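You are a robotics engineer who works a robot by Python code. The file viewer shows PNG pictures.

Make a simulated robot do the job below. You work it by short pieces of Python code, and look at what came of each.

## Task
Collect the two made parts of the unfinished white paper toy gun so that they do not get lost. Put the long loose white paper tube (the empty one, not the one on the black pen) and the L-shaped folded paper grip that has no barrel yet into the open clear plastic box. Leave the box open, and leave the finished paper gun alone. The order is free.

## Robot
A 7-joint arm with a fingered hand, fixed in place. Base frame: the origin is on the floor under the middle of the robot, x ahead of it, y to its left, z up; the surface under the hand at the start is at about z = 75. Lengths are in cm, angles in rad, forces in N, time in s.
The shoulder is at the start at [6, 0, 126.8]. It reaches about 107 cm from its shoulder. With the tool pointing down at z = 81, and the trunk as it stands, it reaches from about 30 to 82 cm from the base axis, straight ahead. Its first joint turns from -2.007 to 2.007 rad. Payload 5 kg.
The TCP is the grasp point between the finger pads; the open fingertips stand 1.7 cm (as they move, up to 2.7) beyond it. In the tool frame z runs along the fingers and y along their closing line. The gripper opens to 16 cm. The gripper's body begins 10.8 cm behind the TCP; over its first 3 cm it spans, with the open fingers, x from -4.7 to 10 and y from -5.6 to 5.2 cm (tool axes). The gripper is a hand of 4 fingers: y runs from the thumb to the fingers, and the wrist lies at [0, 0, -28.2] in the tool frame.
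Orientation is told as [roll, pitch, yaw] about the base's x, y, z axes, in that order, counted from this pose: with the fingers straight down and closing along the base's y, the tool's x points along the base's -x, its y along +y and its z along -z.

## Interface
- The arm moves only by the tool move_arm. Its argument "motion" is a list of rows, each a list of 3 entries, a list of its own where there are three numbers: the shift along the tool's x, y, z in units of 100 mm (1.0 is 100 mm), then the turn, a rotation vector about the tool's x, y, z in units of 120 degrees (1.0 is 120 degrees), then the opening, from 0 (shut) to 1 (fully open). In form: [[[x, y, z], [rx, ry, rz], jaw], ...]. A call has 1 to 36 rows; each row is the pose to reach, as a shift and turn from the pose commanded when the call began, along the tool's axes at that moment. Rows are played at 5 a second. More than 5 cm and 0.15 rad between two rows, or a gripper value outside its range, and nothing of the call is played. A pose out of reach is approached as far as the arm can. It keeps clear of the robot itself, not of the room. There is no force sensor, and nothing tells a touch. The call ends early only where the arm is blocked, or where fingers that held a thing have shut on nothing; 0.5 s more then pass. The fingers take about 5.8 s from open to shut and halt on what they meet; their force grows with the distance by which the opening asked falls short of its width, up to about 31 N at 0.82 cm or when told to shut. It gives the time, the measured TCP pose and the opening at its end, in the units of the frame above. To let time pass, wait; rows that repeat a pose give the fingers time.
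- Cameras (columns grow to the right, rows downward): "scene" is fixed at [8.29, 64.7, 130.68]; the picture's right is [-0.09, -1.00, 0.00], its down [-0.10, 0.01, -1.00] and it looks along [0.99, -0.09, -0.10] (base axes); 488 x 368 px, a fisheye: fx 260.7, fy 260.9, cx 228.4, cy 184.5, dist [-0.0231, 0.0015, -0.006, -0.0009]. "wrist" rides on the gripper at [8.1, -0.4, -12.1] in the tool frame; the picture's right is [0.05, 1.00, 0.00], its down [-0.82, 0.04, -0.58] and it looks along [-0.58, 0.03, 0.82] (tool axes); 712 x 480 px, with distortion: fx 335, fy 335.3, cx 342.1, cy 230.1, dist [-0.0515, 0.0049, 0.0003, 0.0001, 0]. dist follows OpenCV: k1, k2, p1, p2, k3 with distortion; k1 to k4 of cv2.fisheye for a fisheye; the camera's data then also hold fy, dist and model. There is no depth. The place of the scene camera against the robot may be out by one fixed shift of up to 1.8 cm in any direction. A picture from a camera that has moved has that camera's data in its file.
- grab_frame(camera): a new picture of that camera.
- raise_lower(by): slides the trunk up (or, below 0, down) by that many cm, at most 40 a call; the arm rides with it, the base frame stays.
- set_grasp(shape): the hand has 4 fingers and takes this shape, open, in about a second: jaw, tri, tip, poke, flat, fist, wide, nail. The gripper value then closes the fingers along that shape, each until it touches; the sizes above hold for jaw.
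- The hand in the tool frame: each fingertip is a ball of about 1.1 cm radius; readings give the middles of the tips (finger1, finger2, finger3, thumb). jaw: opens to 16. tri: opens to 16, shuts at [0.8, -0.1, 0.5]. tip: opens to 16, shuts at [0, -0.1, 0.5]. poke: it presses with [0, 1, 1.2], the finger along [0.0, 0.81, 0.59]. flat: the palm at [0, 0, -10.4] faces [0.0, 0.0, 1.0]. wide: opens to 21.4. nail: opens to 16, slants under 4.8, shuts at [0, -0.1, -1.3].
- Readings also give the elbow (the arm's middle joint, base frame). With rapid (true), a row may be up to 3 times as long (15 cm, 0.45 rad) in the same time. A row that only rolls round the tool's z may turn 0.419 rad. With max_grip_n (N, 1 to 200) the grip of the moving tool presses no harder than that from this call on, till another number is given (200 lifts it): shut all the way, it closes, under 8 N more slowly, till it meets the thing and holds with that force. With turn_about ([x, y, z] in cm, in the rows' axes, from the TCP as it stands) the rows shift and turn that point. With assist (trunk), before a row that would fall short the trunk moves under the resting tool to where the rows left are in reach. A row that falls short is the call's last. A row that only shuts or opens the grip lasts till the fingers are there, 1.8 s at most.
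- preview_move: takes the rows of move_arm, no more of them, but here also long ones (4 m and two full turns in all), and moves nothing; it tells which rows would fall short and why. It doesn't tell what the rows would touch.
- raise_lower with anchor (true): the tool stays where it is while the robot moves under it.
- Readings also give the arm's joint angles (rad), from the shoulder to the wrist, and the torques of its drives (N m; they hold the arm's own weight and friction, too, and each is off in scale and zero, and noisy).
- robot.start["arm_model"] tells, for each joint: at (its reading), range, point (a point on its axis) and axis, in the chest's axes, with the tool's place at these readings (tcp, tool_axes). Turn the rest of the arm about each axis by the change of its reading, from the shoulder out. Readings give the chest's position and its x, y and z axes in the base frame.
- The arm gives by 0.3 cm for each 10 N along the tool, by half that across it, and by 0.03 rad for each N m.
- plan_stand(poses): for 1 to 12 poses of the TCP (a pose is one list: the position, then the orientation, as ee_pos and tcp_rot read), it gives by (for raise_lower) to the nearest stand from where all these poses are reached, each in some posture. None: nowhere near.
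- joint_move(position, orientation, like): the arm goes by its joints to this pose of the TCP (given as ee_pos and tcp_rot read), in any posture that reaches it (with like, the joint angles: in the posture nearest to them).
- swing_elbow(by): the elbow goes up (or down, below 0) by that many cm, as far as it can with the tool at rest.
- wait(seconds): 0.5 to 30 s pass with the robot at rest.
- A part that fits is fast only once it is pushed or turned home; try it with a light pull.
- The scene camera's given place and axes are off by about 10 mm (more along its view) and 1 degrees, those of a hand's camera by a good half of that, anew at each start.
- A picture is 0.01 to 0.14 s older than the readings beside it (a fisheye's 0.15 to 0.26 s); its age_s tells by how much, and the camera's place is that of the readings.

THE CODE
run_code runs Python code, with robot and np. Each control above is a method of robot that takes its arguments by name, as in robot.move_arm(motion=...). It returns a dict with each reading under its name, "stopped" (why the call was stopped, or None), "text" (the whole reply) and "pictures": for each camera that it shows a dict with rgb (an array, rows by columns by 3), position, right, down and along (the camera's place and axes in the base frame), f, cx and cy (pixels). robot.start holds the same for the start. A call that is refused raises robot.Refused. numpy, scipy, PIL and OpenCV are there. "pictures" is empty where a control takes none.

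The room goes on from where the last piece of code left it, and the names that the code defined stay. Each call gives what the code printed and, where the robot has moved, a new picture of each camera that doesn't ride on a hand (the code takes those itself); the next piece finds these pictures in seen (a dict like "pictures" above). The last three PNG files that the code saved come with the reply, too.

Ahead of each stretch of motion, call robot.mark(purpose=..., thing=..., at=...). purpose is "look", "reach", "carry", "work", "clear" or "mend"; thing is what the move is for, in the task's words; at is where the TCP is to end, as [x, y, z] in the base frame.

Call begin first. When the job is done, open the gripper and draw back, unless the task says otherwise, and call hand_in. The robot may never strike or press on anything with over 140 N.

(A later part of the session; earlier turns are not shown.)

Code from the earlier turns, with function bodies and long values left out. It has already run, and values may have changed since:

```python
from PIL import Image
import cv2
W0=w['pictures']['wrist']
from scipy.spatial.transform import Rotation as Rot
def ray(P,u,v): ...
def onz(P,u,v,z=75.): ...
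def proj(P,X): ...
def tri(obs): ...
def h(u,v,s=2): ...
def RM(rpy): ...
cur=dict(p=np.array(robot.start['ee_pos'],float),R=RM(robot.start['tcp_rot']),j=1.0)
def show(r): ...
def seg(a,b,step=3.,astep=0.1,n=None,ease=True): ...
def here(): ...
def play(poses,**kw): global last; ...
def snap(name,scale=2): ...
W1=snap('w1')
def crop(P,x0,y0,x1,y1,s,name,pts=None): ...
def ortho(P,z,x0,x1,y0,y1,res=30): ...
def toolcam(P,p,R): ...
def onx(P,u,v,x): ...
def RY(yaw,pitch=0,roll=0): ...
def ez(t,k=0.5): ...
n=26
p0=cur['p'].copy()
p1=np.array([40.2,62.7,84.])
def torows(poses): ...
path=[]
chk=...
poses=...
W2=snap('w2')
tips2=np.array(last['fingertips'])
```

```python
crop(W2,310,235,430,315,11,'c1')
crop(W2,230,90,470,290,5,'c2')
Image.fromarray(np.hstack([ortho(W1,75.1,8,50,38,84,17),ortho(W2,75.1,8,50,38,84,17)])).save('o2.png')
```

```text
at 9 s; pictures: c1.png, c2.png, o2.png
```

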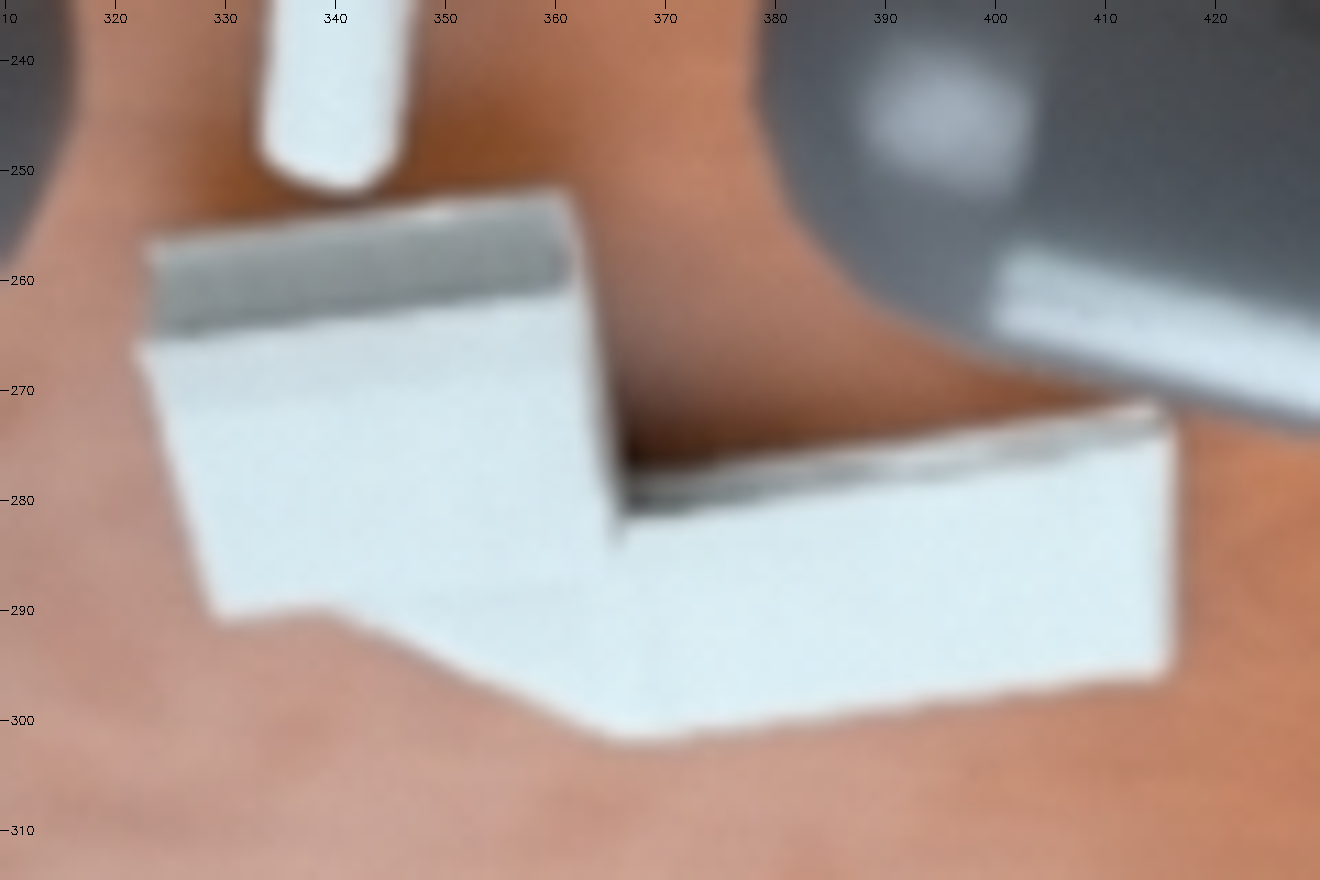

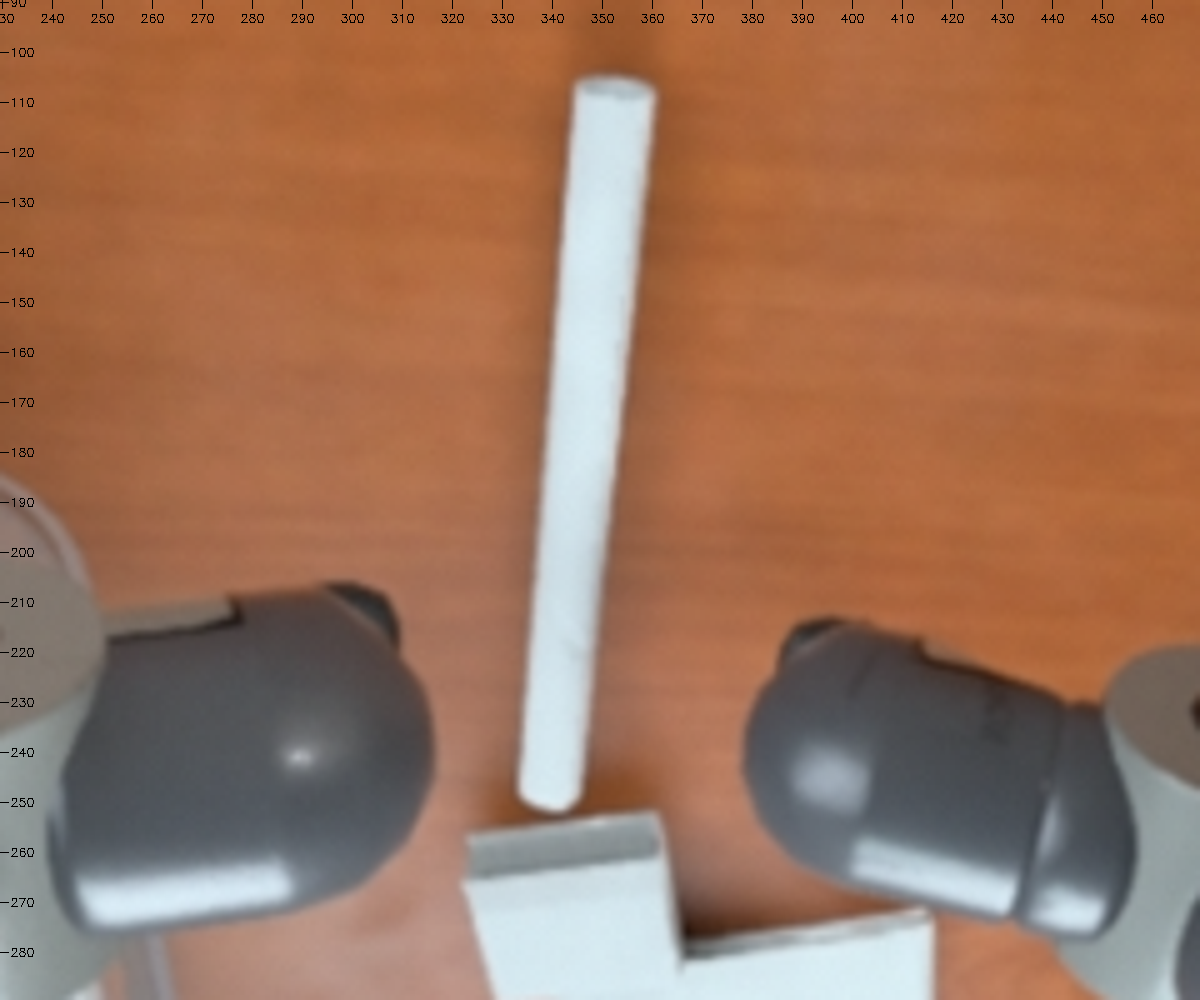

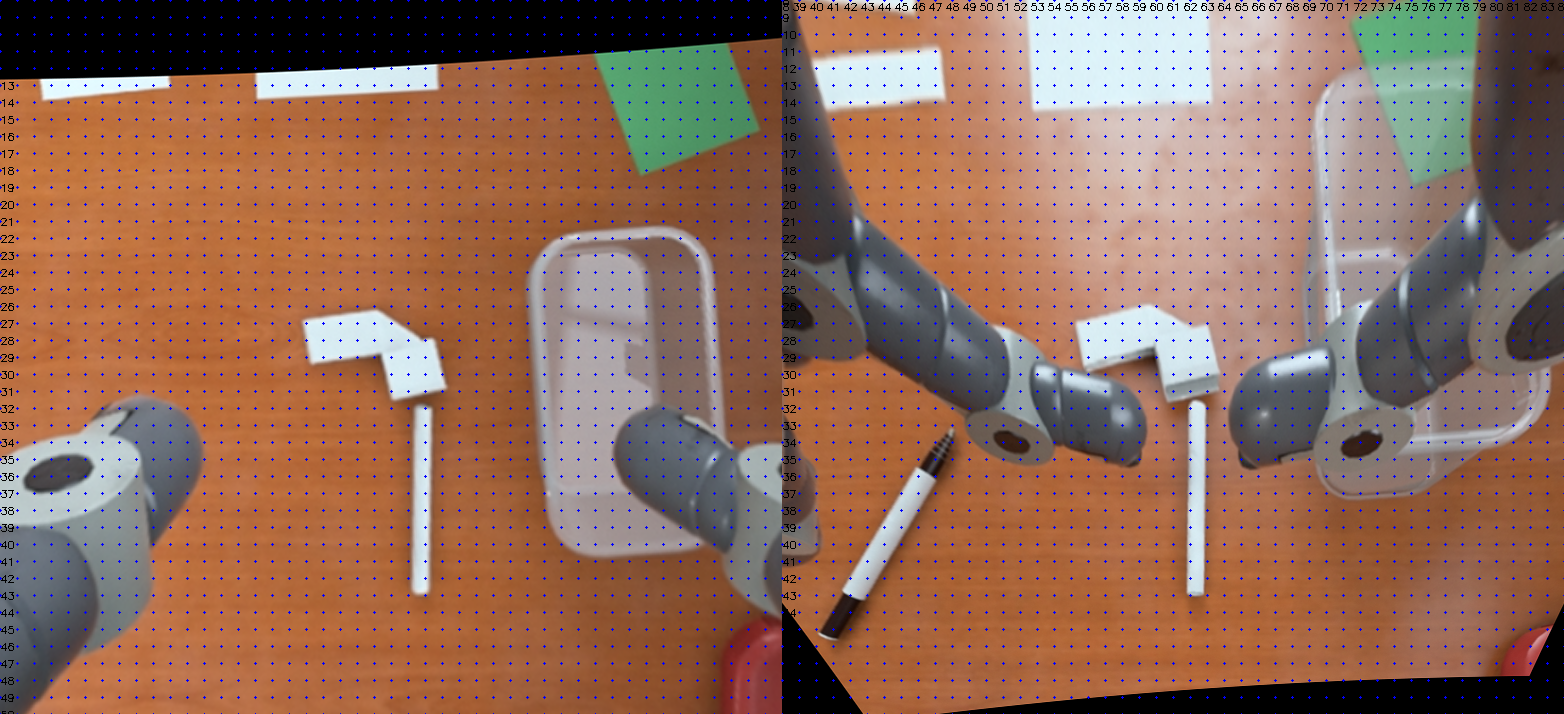

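```python
from scipy.optimize import least_squares
PICS={'W0':W0,'W1':W1,'W2':W2}
def subpix(P,u,v,w=3):
    g=cv2.cvtColor(P['rgb'],cv2.COLOR_RGB2GRAY)
    c=np.array([[[u,v]]],np.float32); cv2.cornerSubPix(g,c,(w,w),(-1,-1),(3,40,0.001)); return tuple(c[0,0])
F={
 'tubeA':{'W0':h(943,52),'W1':(352.6,190.2),'W2':(339.6,248.3)},
 'tubeB':{'W0':h(903.5,223),'W1':(346.4,269.8),'W2':(352.7,107.2)},
 'f':{'W0':h(925,39),'W1':(337.5,187),'W2':(362.5,261)},
 'e':{'W0':h(974,31),'W1':(364.8,182.3),'W2':(321.8,265.8)},
 'a':{'W1':(293.5,144.5),'W2':(416,296.2)},
 'b':{'W1':(332,140.7),'W2':(366,302.6)},
 'c':{'W1':(353.7,157.5),'W2':(339.5,289.8)},
 'd':{'W1':(359.7,156.8),'W2':(328.8,291.3)},
 'g':{'W1':(333,163.7),'W2':(366,282)},
 'i':{'W1':(297.6,167.5),'W2':(416.5,274)},
 'pentip':{'W0':h(718,59),'W2':h(1038,490)},
 'penend':{'W0':h(608,242),'W2':h(1392,194)},
 'pw1':{'W0':h(692,102),'W2':h(1104,436)},
 'pw2':{'W0':h(627,211),'W2':h(1309,263)},
 'T_w1':{'W1':h(538,33),'W2':h(832,750)},
 'T_w2':{'W1':h(744.5,32.5),'W2':h(644,748.5)},
 'T_w3':{'W1':h(438,15),'W2':h(917,759)},
 'T_g1':{'W1':h(952,152),'W2':h(416,685)},
 'T_green':{'W0':h(768,558),'W1':h(607,882)},
 'gunA':{'W0':h(915,403),'W1':h(743,717)},
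}
def corr(P,x):
    Rc=np.stack([P['right'],P['down'],P['along']],1)
    Rn=Rc@Rot.from_rotvec(x[3:6]).as_matrix()
    Q=dict(P);Q['position']=P['position']+Rc@x[:3];Q['right'],Q['down'],Q['along']=Rn.T
    return Q
def BA(F,PICS):
    names=list(F);vn=list(PICS)
    X0=[tri([(PICS[k],*uv) for k,uv in F[n].items()])[0] for n in names]
    nv=len(vn)
    def res(x):
        C={k:corr(PICS[k],x[:6]+x[7+6*i:13+6*i]) for i,k in enumerate(vn)}
        r=list(x[:3]/0.4)+list(x[3:6]/0.009)
        for i in range(nv): r+=list(x[7+6*i:10+6*i]/0.06)+list(x[10+6*i:13+6*i]/0.0015)
        X=x[7+6*nv:].reshape(-1,3)
        for n,p in zip(names,X):
            for k,uv in F[n].items(): r+=list((proj(C[k],p)[0]-uv)/0.7)
            if n.startswith('T_'): r.append((p[2]-x[6])/0.03)
        return np.array(r)
    s=least_squares(res,np.r_[np.zeros(6),75,np.zeros(6*nv),np.ravel(X0)],loss='soft_l1')
    sd=np.sqrt(np.diag(np.linalg.inv(s.jac.T@s.jac)))
    print('cost',s.cost,'t',s.x[:3],'r deg',np.degrees(s.x[3:6]),'table',s.x[6],'sd',sd[:3],np.degrees(sd[3:6]),sd[6])
    X=dict(zip(names,s.x[7+6*nv:].reshape(-1,3)))
    C={k:corr(PICS[k],s.x[:6]+s.x[7+6*i:13+6*i]) for i,k in enumerate(vn)}
    for n,q in zip(names,sd[7+6*nv:].reshape(-1,3)): print(n,X[n],q,[np.round(proj(C[k],X[n])[0]-uv,1).tolist() for k,uv in F[n].items()])
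    return s.x[:6],X,C
cx_,X,C=BA(F,PICS)
T2=toolcam(corr(W2,cx_),*poses['W2'])
print(proj(T2,tips2[[1,3]]))
print('inner edges',onx(T2,316.5,240,0),onx(T2,378.3,241,0),'nails',onx(T2,308,213,0),onx(T2,387,218,0))
for x in [1.0,1.2,1.4]:
    print(x,'thumb DIP',onx(T2,*h(427,437),x),'PIP',onx(T2,*h(180,571),x),'f2 DIP',onx(T2,*h(961,468),x),'PIP',onx(T2,*h(1186,624),x))
```

```text
cost 6.084389643952045 t [-0.14  0.02  0.03] r deg [-0.59 -0.15 -0.14] table 75.57233057357924 sd [0.14 0.22 0.33] [0.28 0.25 0.28] 0.4956404830674875
tubeA [32.14 62.6  75.91] [0.12 0.08 0.46] [[0.6, -0.4], [-0.2, 0.3], [0.2, -0.2]]
tubeB [42.8  62.51 75.77] [0.1  0.09 0.49] [[-0.1, -0.1], [0.2, 0.0], [0.1, 0.0]]
f [31.59 60.83 76.68] [0.11 0.08 0.46] [[-1.6, 0.3], [0.3, -0.2], [-0.3, 0.2]]
e [30.91 63.91 76.67] [0.12 0.08 0.46] [[0.3, 0.0], [-0.1, -0.0], [0.1, -0.1]]
a [27.14 55.6  75.81] [0.13 0.09 0.47] [[-0.0, 0.0], [-0.0, 0.0]]
b [26.47 59.95 76.2 ] [0.13 0.09 0.47] [[-0.0, 0.0], [-0.0, 0.0]]
c [28.18 62.4  76.48] [0.13 0.09 0.46] [[-0.7, 0.0], [-0.4, 0.0]]
d [28.04 63.21 76.57] [0.13 0.09 0.46] [[0.6, -0.0], [0.4, -0.0]]
g [29.02 60.21 76.27] [0.13 0.09 0.47] [[0.4, -0.0], [0.3, -0.0]]
i [29.74 56.08 75.79] [0.12 0.09 0.47] [[0.0, -0.0], [0.0, -0.0]]
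pentip [33.42 48.71 75.92] [0.12 0.11 0.45] [[0.2, -0.2], [0.1, -0.1]]
penend [45.3  41.74 75.89] [0.14 0.16 0.44] [[-0.1, 0.2], [-0.0, 0.0]]
pw1 [36.01 47.16 75.88] [0.12 0.13 0.46] [[-0.5, 0.4], [-0.3, 0.2]]
pw2 [42.98 43.13 75.87] [0.13 0.15 0.44] [[0.2, -0.4], [0.1, -0.1]]
T_w1 [14.37 52.98 75.57] [0.19 0.14 0.5 ] [[0.0, 0.1], [-0.0, 0.1]]
T_w2 [13.83 63.47 75.57] [0.2  0.14 0.5 ] [[-0.3, 0.1], [-0.3, 0.3]]
T_w3 [13.72 47.91 75.57] [0.2  0.16 0.5 ] [[0.1, -0.1], [0.1, -0.1]]
T_g1 [18.78 75.17 75.58] [0.2  0.14 0.49] [[-0.2, -0.2], [-0.2, -0.2]]
T_green [75.78 57.   75.57] [0.28 0.26 0.5 ] [[0.1, 0.2], [-0.0, -0.1]]
gunA [57.34 66.97 75.72] [0.34 0.21 0.67] [[-0.0, -0.1], [0.0, 0.0]]
[[400.38 235.65]
 [285.8  234.72]]
inner edges [ 0.   -1.23 -1.65] [ 0.    1.23 -1.53] nails [ 0.   -1.73  0.27] [0.   1.76 0.16]
1.0 thumb DIP [ 1.   -5.05 -1.91] PIP [ 1.   -7.49 -5.54] f2 DIP [ 1.    4.9  -2.13] PIP [ 1.    7.08 -5.81]
1.2 thumb DIP [ 1.2  -4.93 -2.2 ] PIP [ 1.2  -7.3  -5.73] f2 DIP [ 1.2   4.74 -2.41] PIP [ 1.2   6.86 -5.98]
1.4 thumb DIP [ 1.4  -4.8  -2.48] PIP [ 1.4  -7.11 -5.91] f2 DIP [ 1.4   4.59 -2.69] PIP [ 1.4   6.64 -6.16]
at 9 s; pictures: none, as the robot has not moved
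```

```python
robot.mark(purpose='reach',thing='long loose white paper tube',at=[40.5,62.5,75.2])
play(seg(here(),(np.array([40.5,62.5,75.7]),RY(-180.5),0.15),n=7))
W3=snap('w3'); poses['W3']=(np.array(last['ee_pos']),RM(last['tcp_rot']))
crop(W3,230,130,470,330,5,'c2')
```

```text
stopped None
time_s 11.1
ee_pos [40.72, 62.58, 75.65]
tcp_rot [0.0, 0.0, 3.133]
opening 2.39
fingertips [[2.98, 12.15, -1.18], [0.01, 2.17, -1.12], [-3.0, 12.33, -1.4], [0.0, -2.48, -1.39]]
joint angles [-1.292, 1.559, -0.592, 0.78, 0.443, 1.126, 2.068]
joint torques [0.7, -32.9, -6.68, -5.86, -0.13, -0.2, -0.12]
elbow [18.73, 36.52, 123.89]
chest position [0.04, 0.12, 126.69]
at 11 s; pictures: scene, w3.png, c2.png
```

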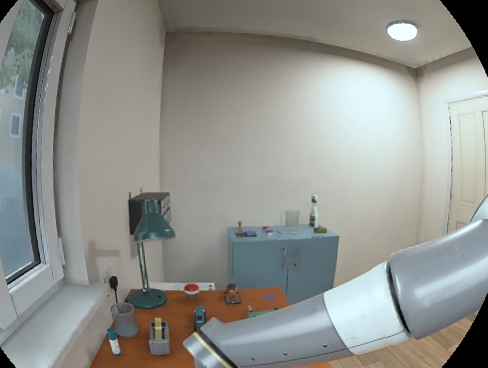

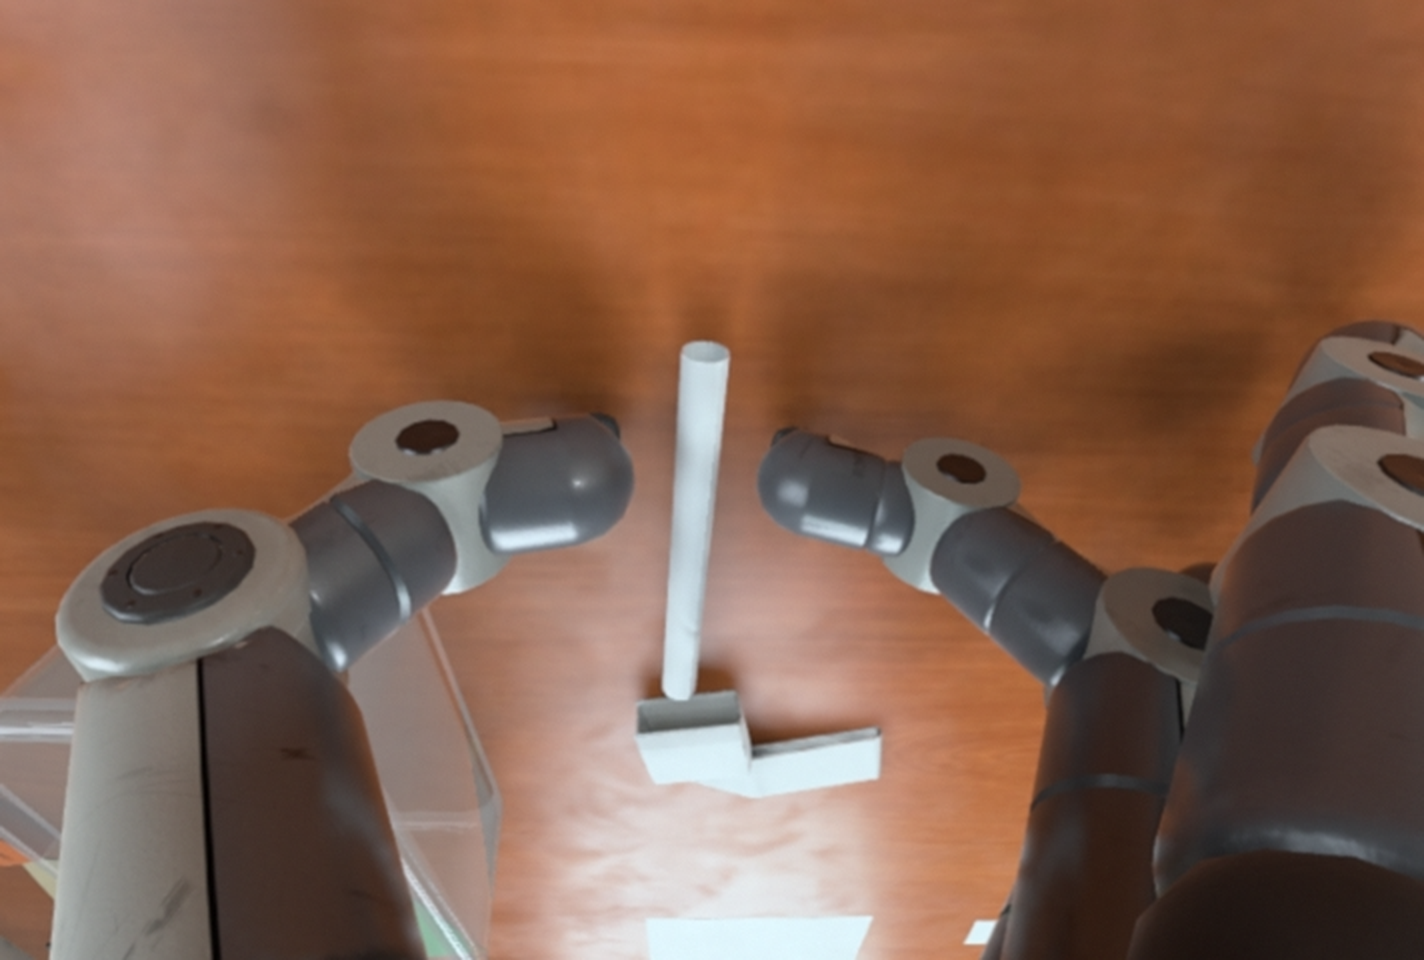

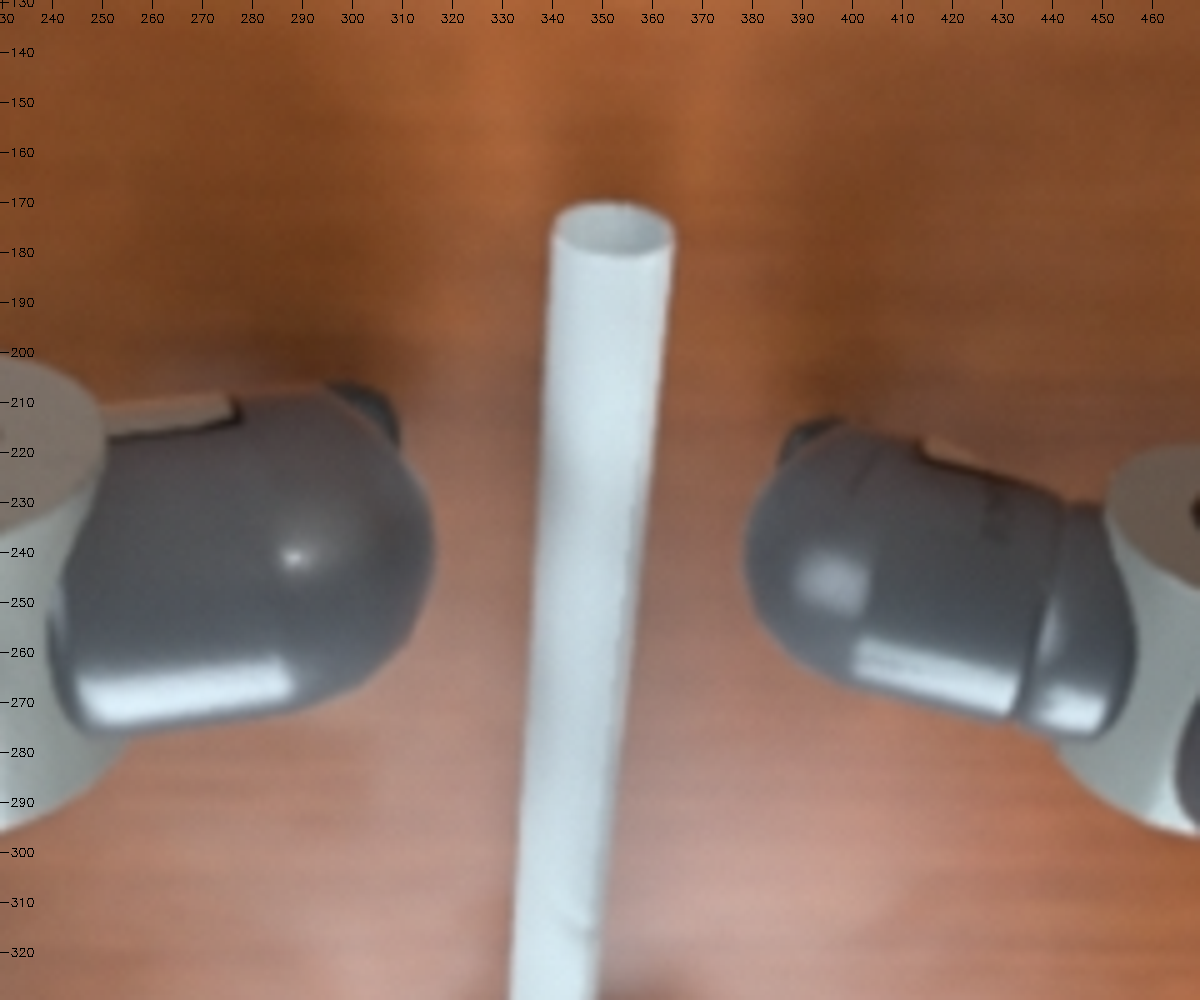

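```python
play(seg(here(),(np.array([40.5,62.5,75.15]),RY(-180.5),0.15),n=2))
W4=snap('w4'); poses['W4']=(np.array(last['ee_pos']),RM(last['tcp_rot']))
crop(W4,230,130,470,330,5,'c2')
```

```text
stopped None
time_s 11.8
ee_pos [40.68, 62.51, 75.07]
tcp_rot [0.0, 0.002, 3.133]
opening 2.39
fingertips [[2.98, 12.15, -1.18], [0.01, 2.17, -1.12], [-3.0, 12.33, -1.4], [0.0, -2.48, -1.39]]
joint angles [-1.288, 1.569, -0.592, 0.768, 0.443, 1.122, 2.072]
joint torques [1.64, -32.23, -6.54, -6.68, -0.12, -0.17, -0.09]
elbow [19.06, 36.53, 123.53]
chest position [0.06, 0.12, 126.69]
at 12 s; pictures: scene, w4.png, c2.png
```

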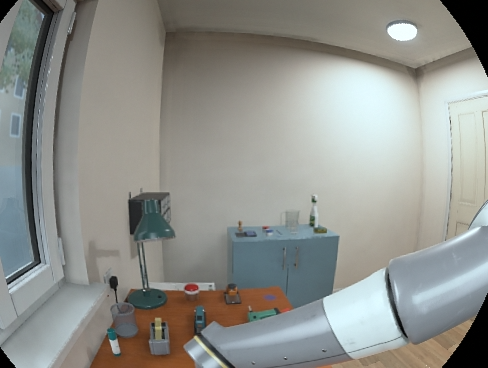

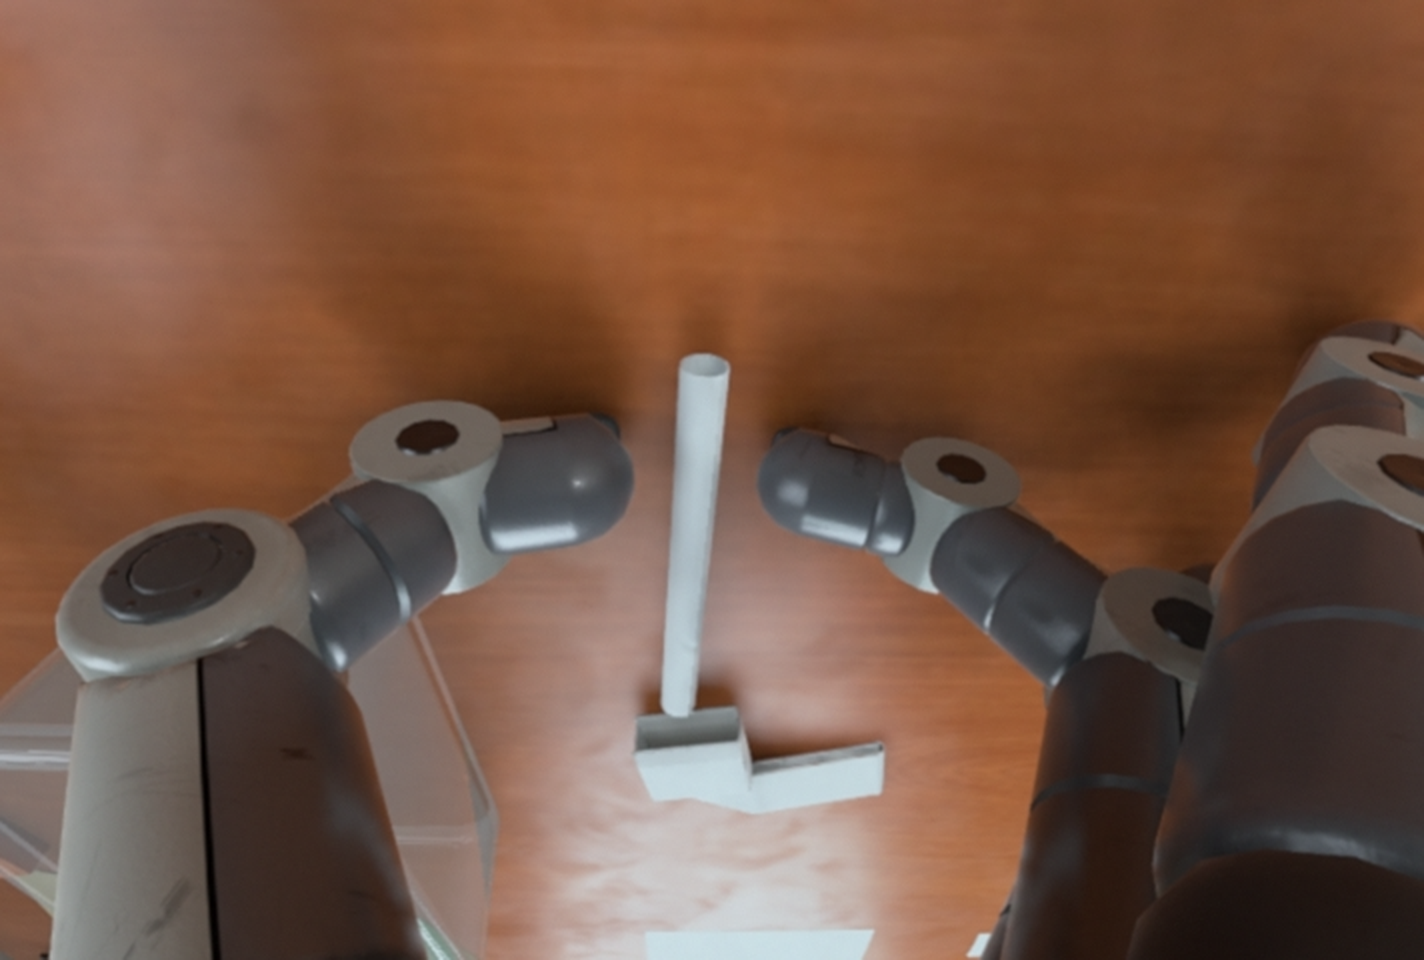

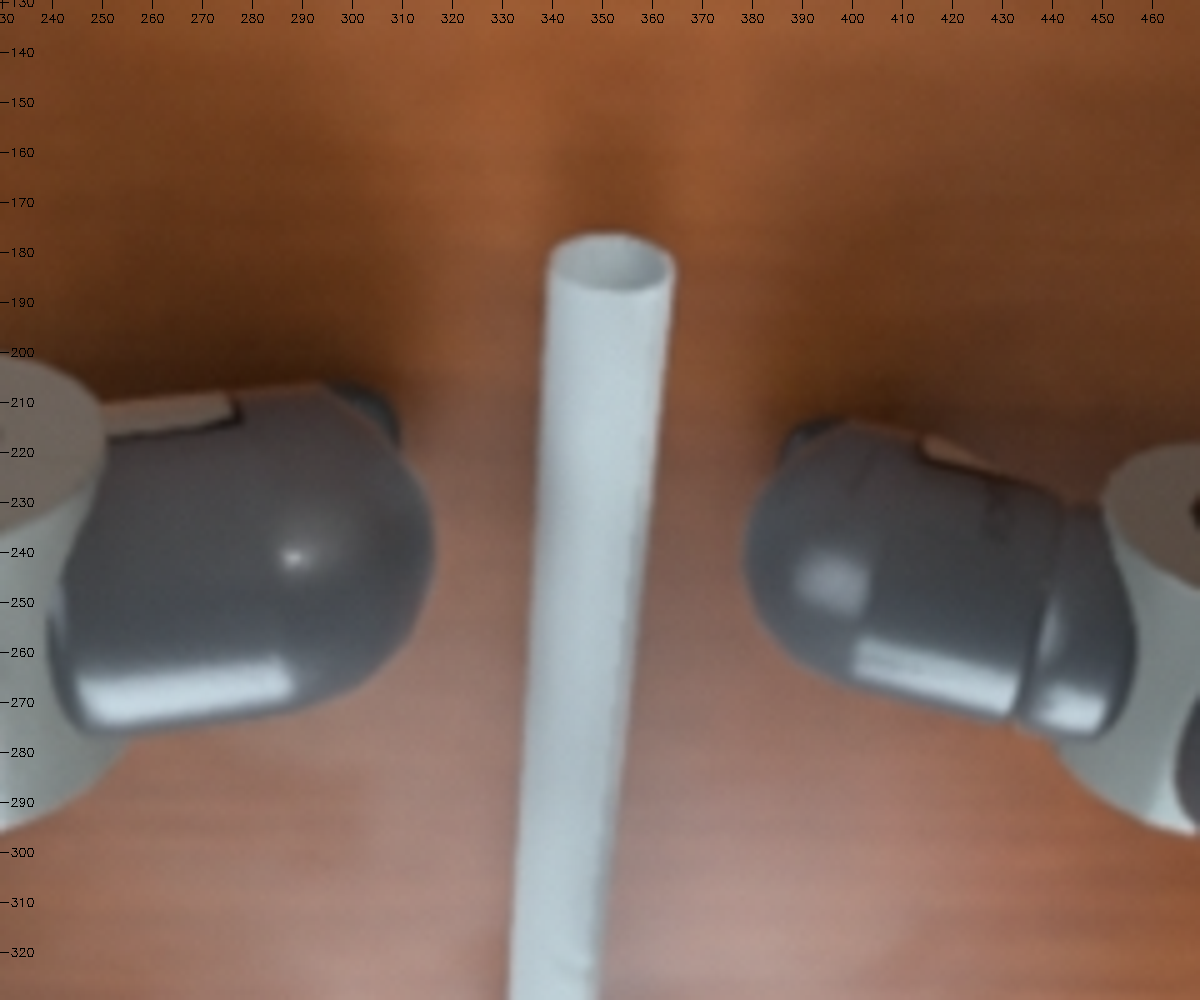

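```python
play([(np.array([40.5,62.5,74.85]),RY(-180.5),0.15)])
W5=snap('w5'); poses['W5']=(np.array(last['ee_pos']),RM(last['tcp_rot']))
crop(W5,230,130,470,330,5,'c2')
```

```text
stopped None
time_s 12.3
ee_pos [40.64, 62.67, 74.79]
tcp_rot [0.0, 0.002, 3.133]
opening 2.41
fingertips [[2.98, 12.15, -1.18], [0.01, 2.17, -1.12], [-3.0, 12.33, -1.4], [0.0, -2.48, -1.39]]
joint angles [-1.286, 1.578, -0.592, 0.756, 0.443, 1.124, 2.075]
joint torques [2.01, -32.31, -6.54, -6.42, -0.06, -0.19, -0.14]
elbow [18.88, 36.4, 123.22]
chest position [0.06, 0.1, 126.69]
at 12 s; pictures: scene, w5.png, c2.png
```

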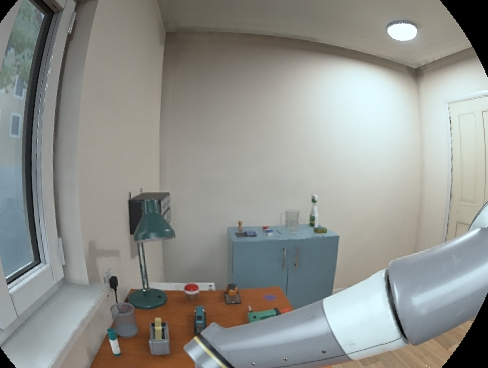

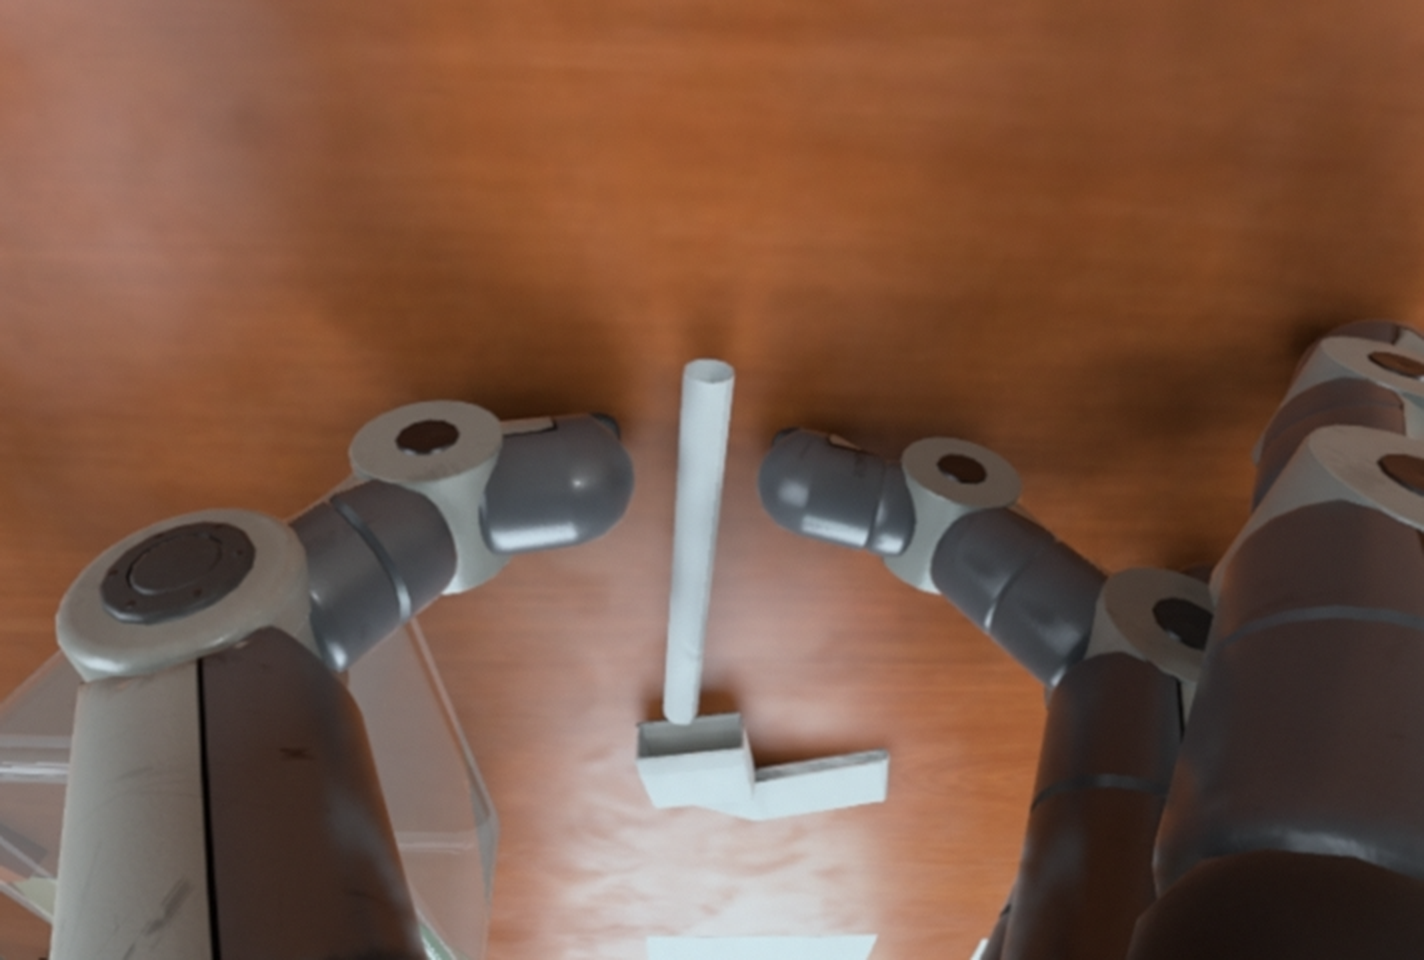

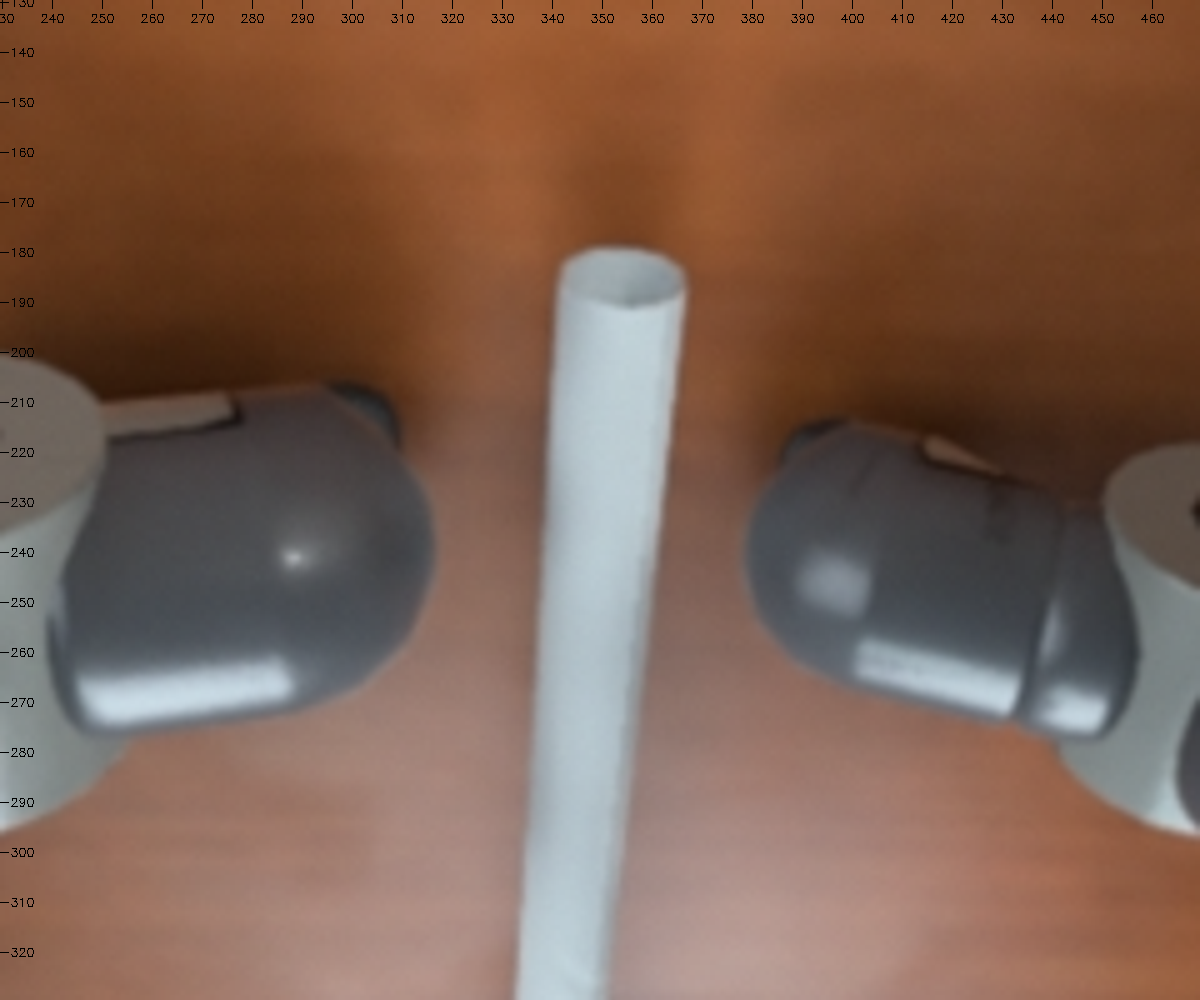

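```python
def edge(P,v,u0,u1):
    a=P['rgb'][v-4:v+5,u0:u1].astype(float).mean(0); s=a[:,0]
    g=np.abs(np.diff(s))**2; return u0+0.5+(g*np.arange(len(g))).sum()/g.sum()
for P in [W2,W3,W4,W5]: print(round(edge(P,240,311,323),2),round(edge(P,241,372,384),2))
def sh(A,B,x0,y0,x1,y1):
    a=cv2.cvtColor(A['rgb'][y0:y1,x0:x1],cv2.COLOR_RGB2GRAY).astype(np.float32);b=cv2.cvtColor(B['rgb'][y0:y1,x0:x1],cv2.COLOR_RGB2GRAY).astype(np.float32)
    w=np.eye(2,3,dtype=np.float32); cv2.findTransformECC(a,b,w,cv2.MOTION_TRANSLATION); return w[:,2]
for A,B in [(W3,W4),(W4,W5)]: print(sh(A,B,190,205,240,232),sh(A,B,462,222,500,248),sh(A,B,678,172,712,192))
```

```text
316.34 378.17
316.18 378.54
316.22 378.54
316.2 378.81
[ 0.03 -0.03] [ 0.01 -0.  ] [-0.02 -0.  ]
[-0.03  0.06] [0.37 0.07] [-0.11 -0.05]
at 12 s; pictures: none, as the robot has not moved
```

```python
robot.mark(purpose='reach',thing='long loose white paper tube',at=[40.5,62.5,74.85])
p=(cur['p'].copy(),cur['R'],0.0)
play([p],max_grip_n=3)
print(last['text'])
W6=snap('w6'); poses['W6']=(np.array(last['ee_pos']),RM(last['tcp_rot']))
crop(W6,230,130,470,330,5,'c2')
```

```text
stopped None
time_s 14.0
ee_pos [40.55, 62.57, 74.87]
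tcp_rot [0.008, 0.002, 3.132]
opening 0.43
fingertips [[3.09, 11.87, -0.99], [0.05, 0.96, -1.3], [-3.01, 11.95, -0.97], [-0.05, -1.58, -1.41]]
joint angles [-1.286, 1.581, -0.595, 0.749, 0.438, 1.133, 2.079]
joint torques [0.73, -31.77, -6.58, -5.95, 0.03, -0.2, -0.23]
elbow [19.12, 36.38, 123.1]
chest position [0.05, 0.09, 126.69]
time_s: 14.0
ee_pos: [40.55, 62.57, 74.87]
tcp_rot: [0.008, 0.002, 3.132]
opening: 0.43
shape: nail
fingertips: [[3.09, 11.87, -0.99], [0.05, 0.96, -1.3], [-3.01, 11.95, -0.97], [-0.05, -1.58, -1.41]]
joint angles: [-1.286, 1.581, -0.595, 0.749, 0.438, 1.133, 2.079]
joint torques: [0.73, -31.77, -6.58, -5.95, 0.03, -0.2, -0.23]
elbow: [19.12, 36.38, 123.1]
joints allow a turn about the tool's z of: [1.047, -5.585]
trunk travel left (down, up): [-87.7, 11.3]
chest position: [0.05, 0.09, 126.69]
chest axes: [[1.0, -0.0001, 0.0], [0.0001, 1.0, -0.0002], [0.0, 0.0002, 1.0]]
at 14 s; pictures: scene, w6.png, c2.png
```

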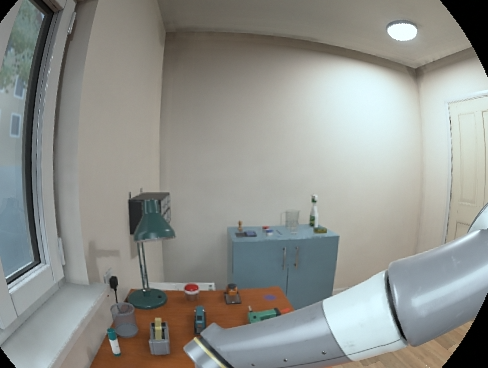

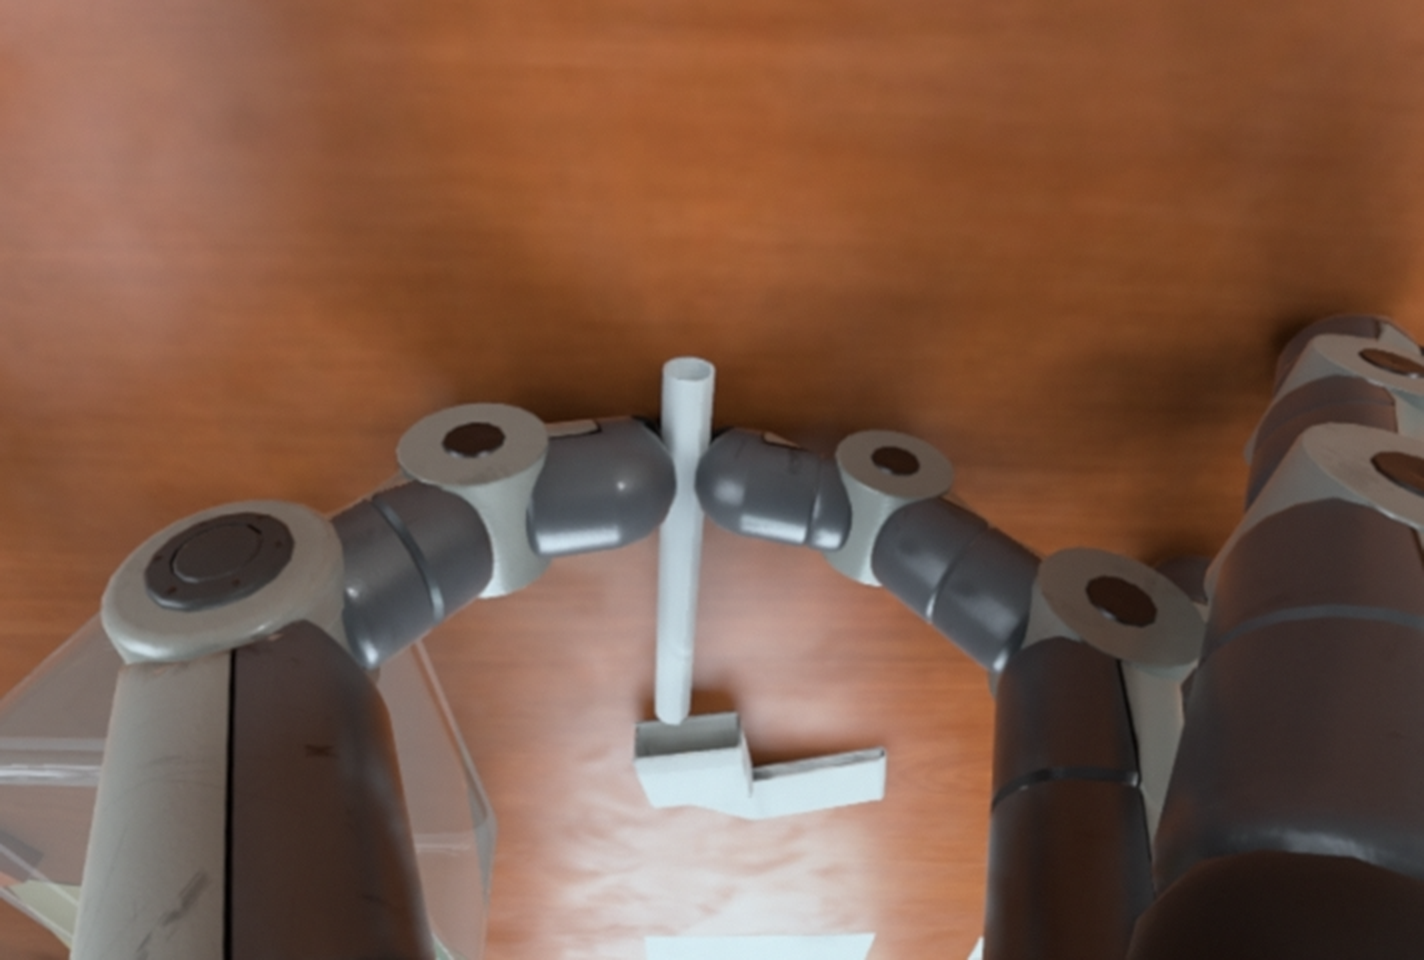

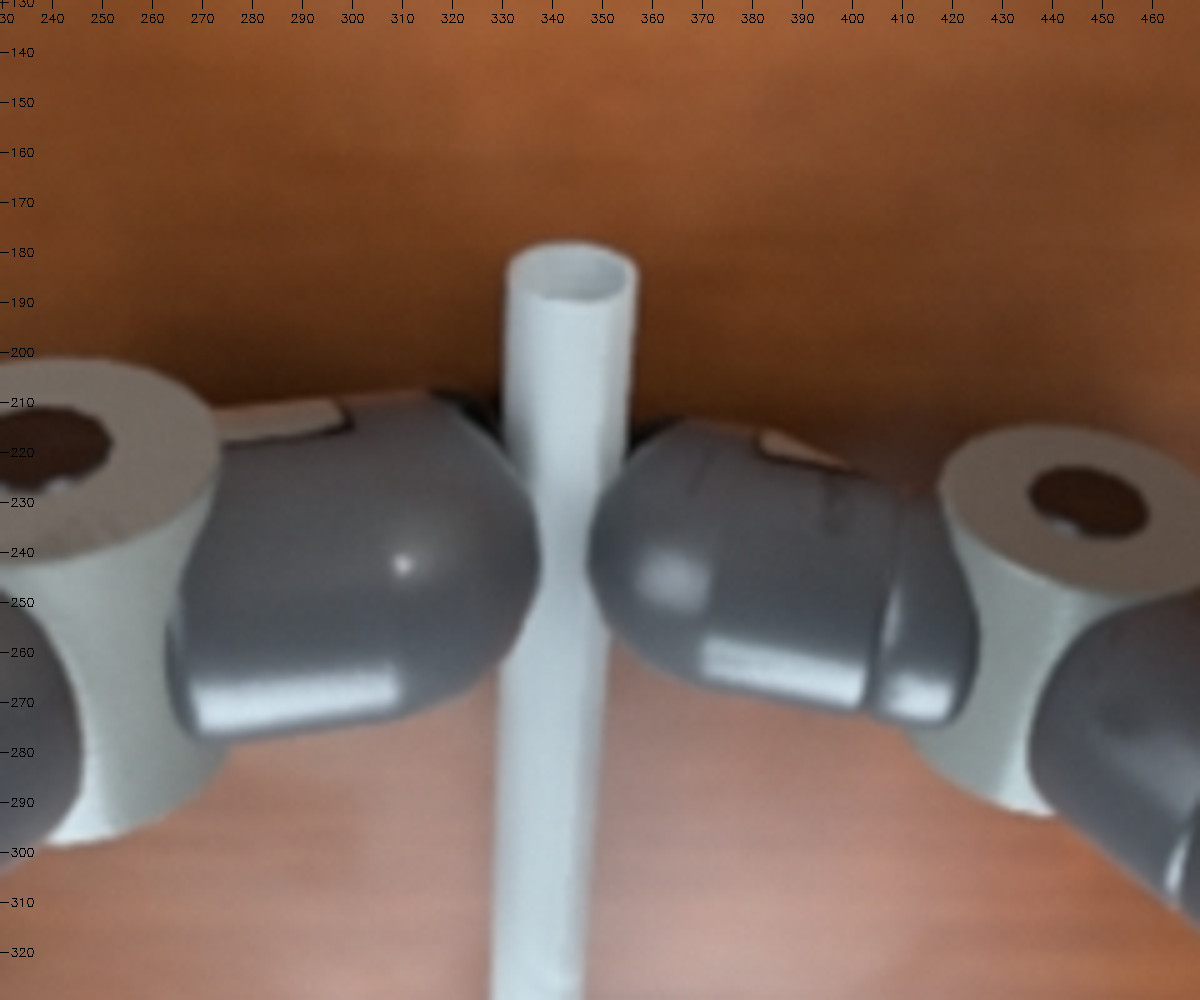

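```python
robot.mark(purpose='carry',thing='long loose white paper tube',at=[32.5,72.7,81])
play([(np.array([40.5,62.5,74.85+dz]),cur['R'],0.0) for dz in [0.4,1.0,1.8,2.6,3.4]])
W7=snap('w7'); poses['W7']=(np.array(last['ee_pos']),RM(last['tcp_rot']))
crop(W7,230,130,470,380,4,'c2')
```

```text
stopped None
time_s 15.5
ee_pos [40.58, 62.62, 78.33]
tcp_rot [0.0, 0.002, 3.132]
opening 0.27
fingertips [[3.02, 11.34, -0.48], [0.05, 0.96, -1.3], [-2.98, 11.02, -0.43], [-0.05, -1.58, -1.41]]
joint angles [-1.309, 1.492, -0.59, 0.852, 0.436, 1.126, 2.049]
joint torques [0.98, -32.44, -6.4, -7.6, -0.2, -0.15, -0.01]
elbow [18.33, 37.04, 126.5]
chest position [0.06, 0.11, 126.69]
at 16 s; pictures: scene, w7.png, c2.png
```

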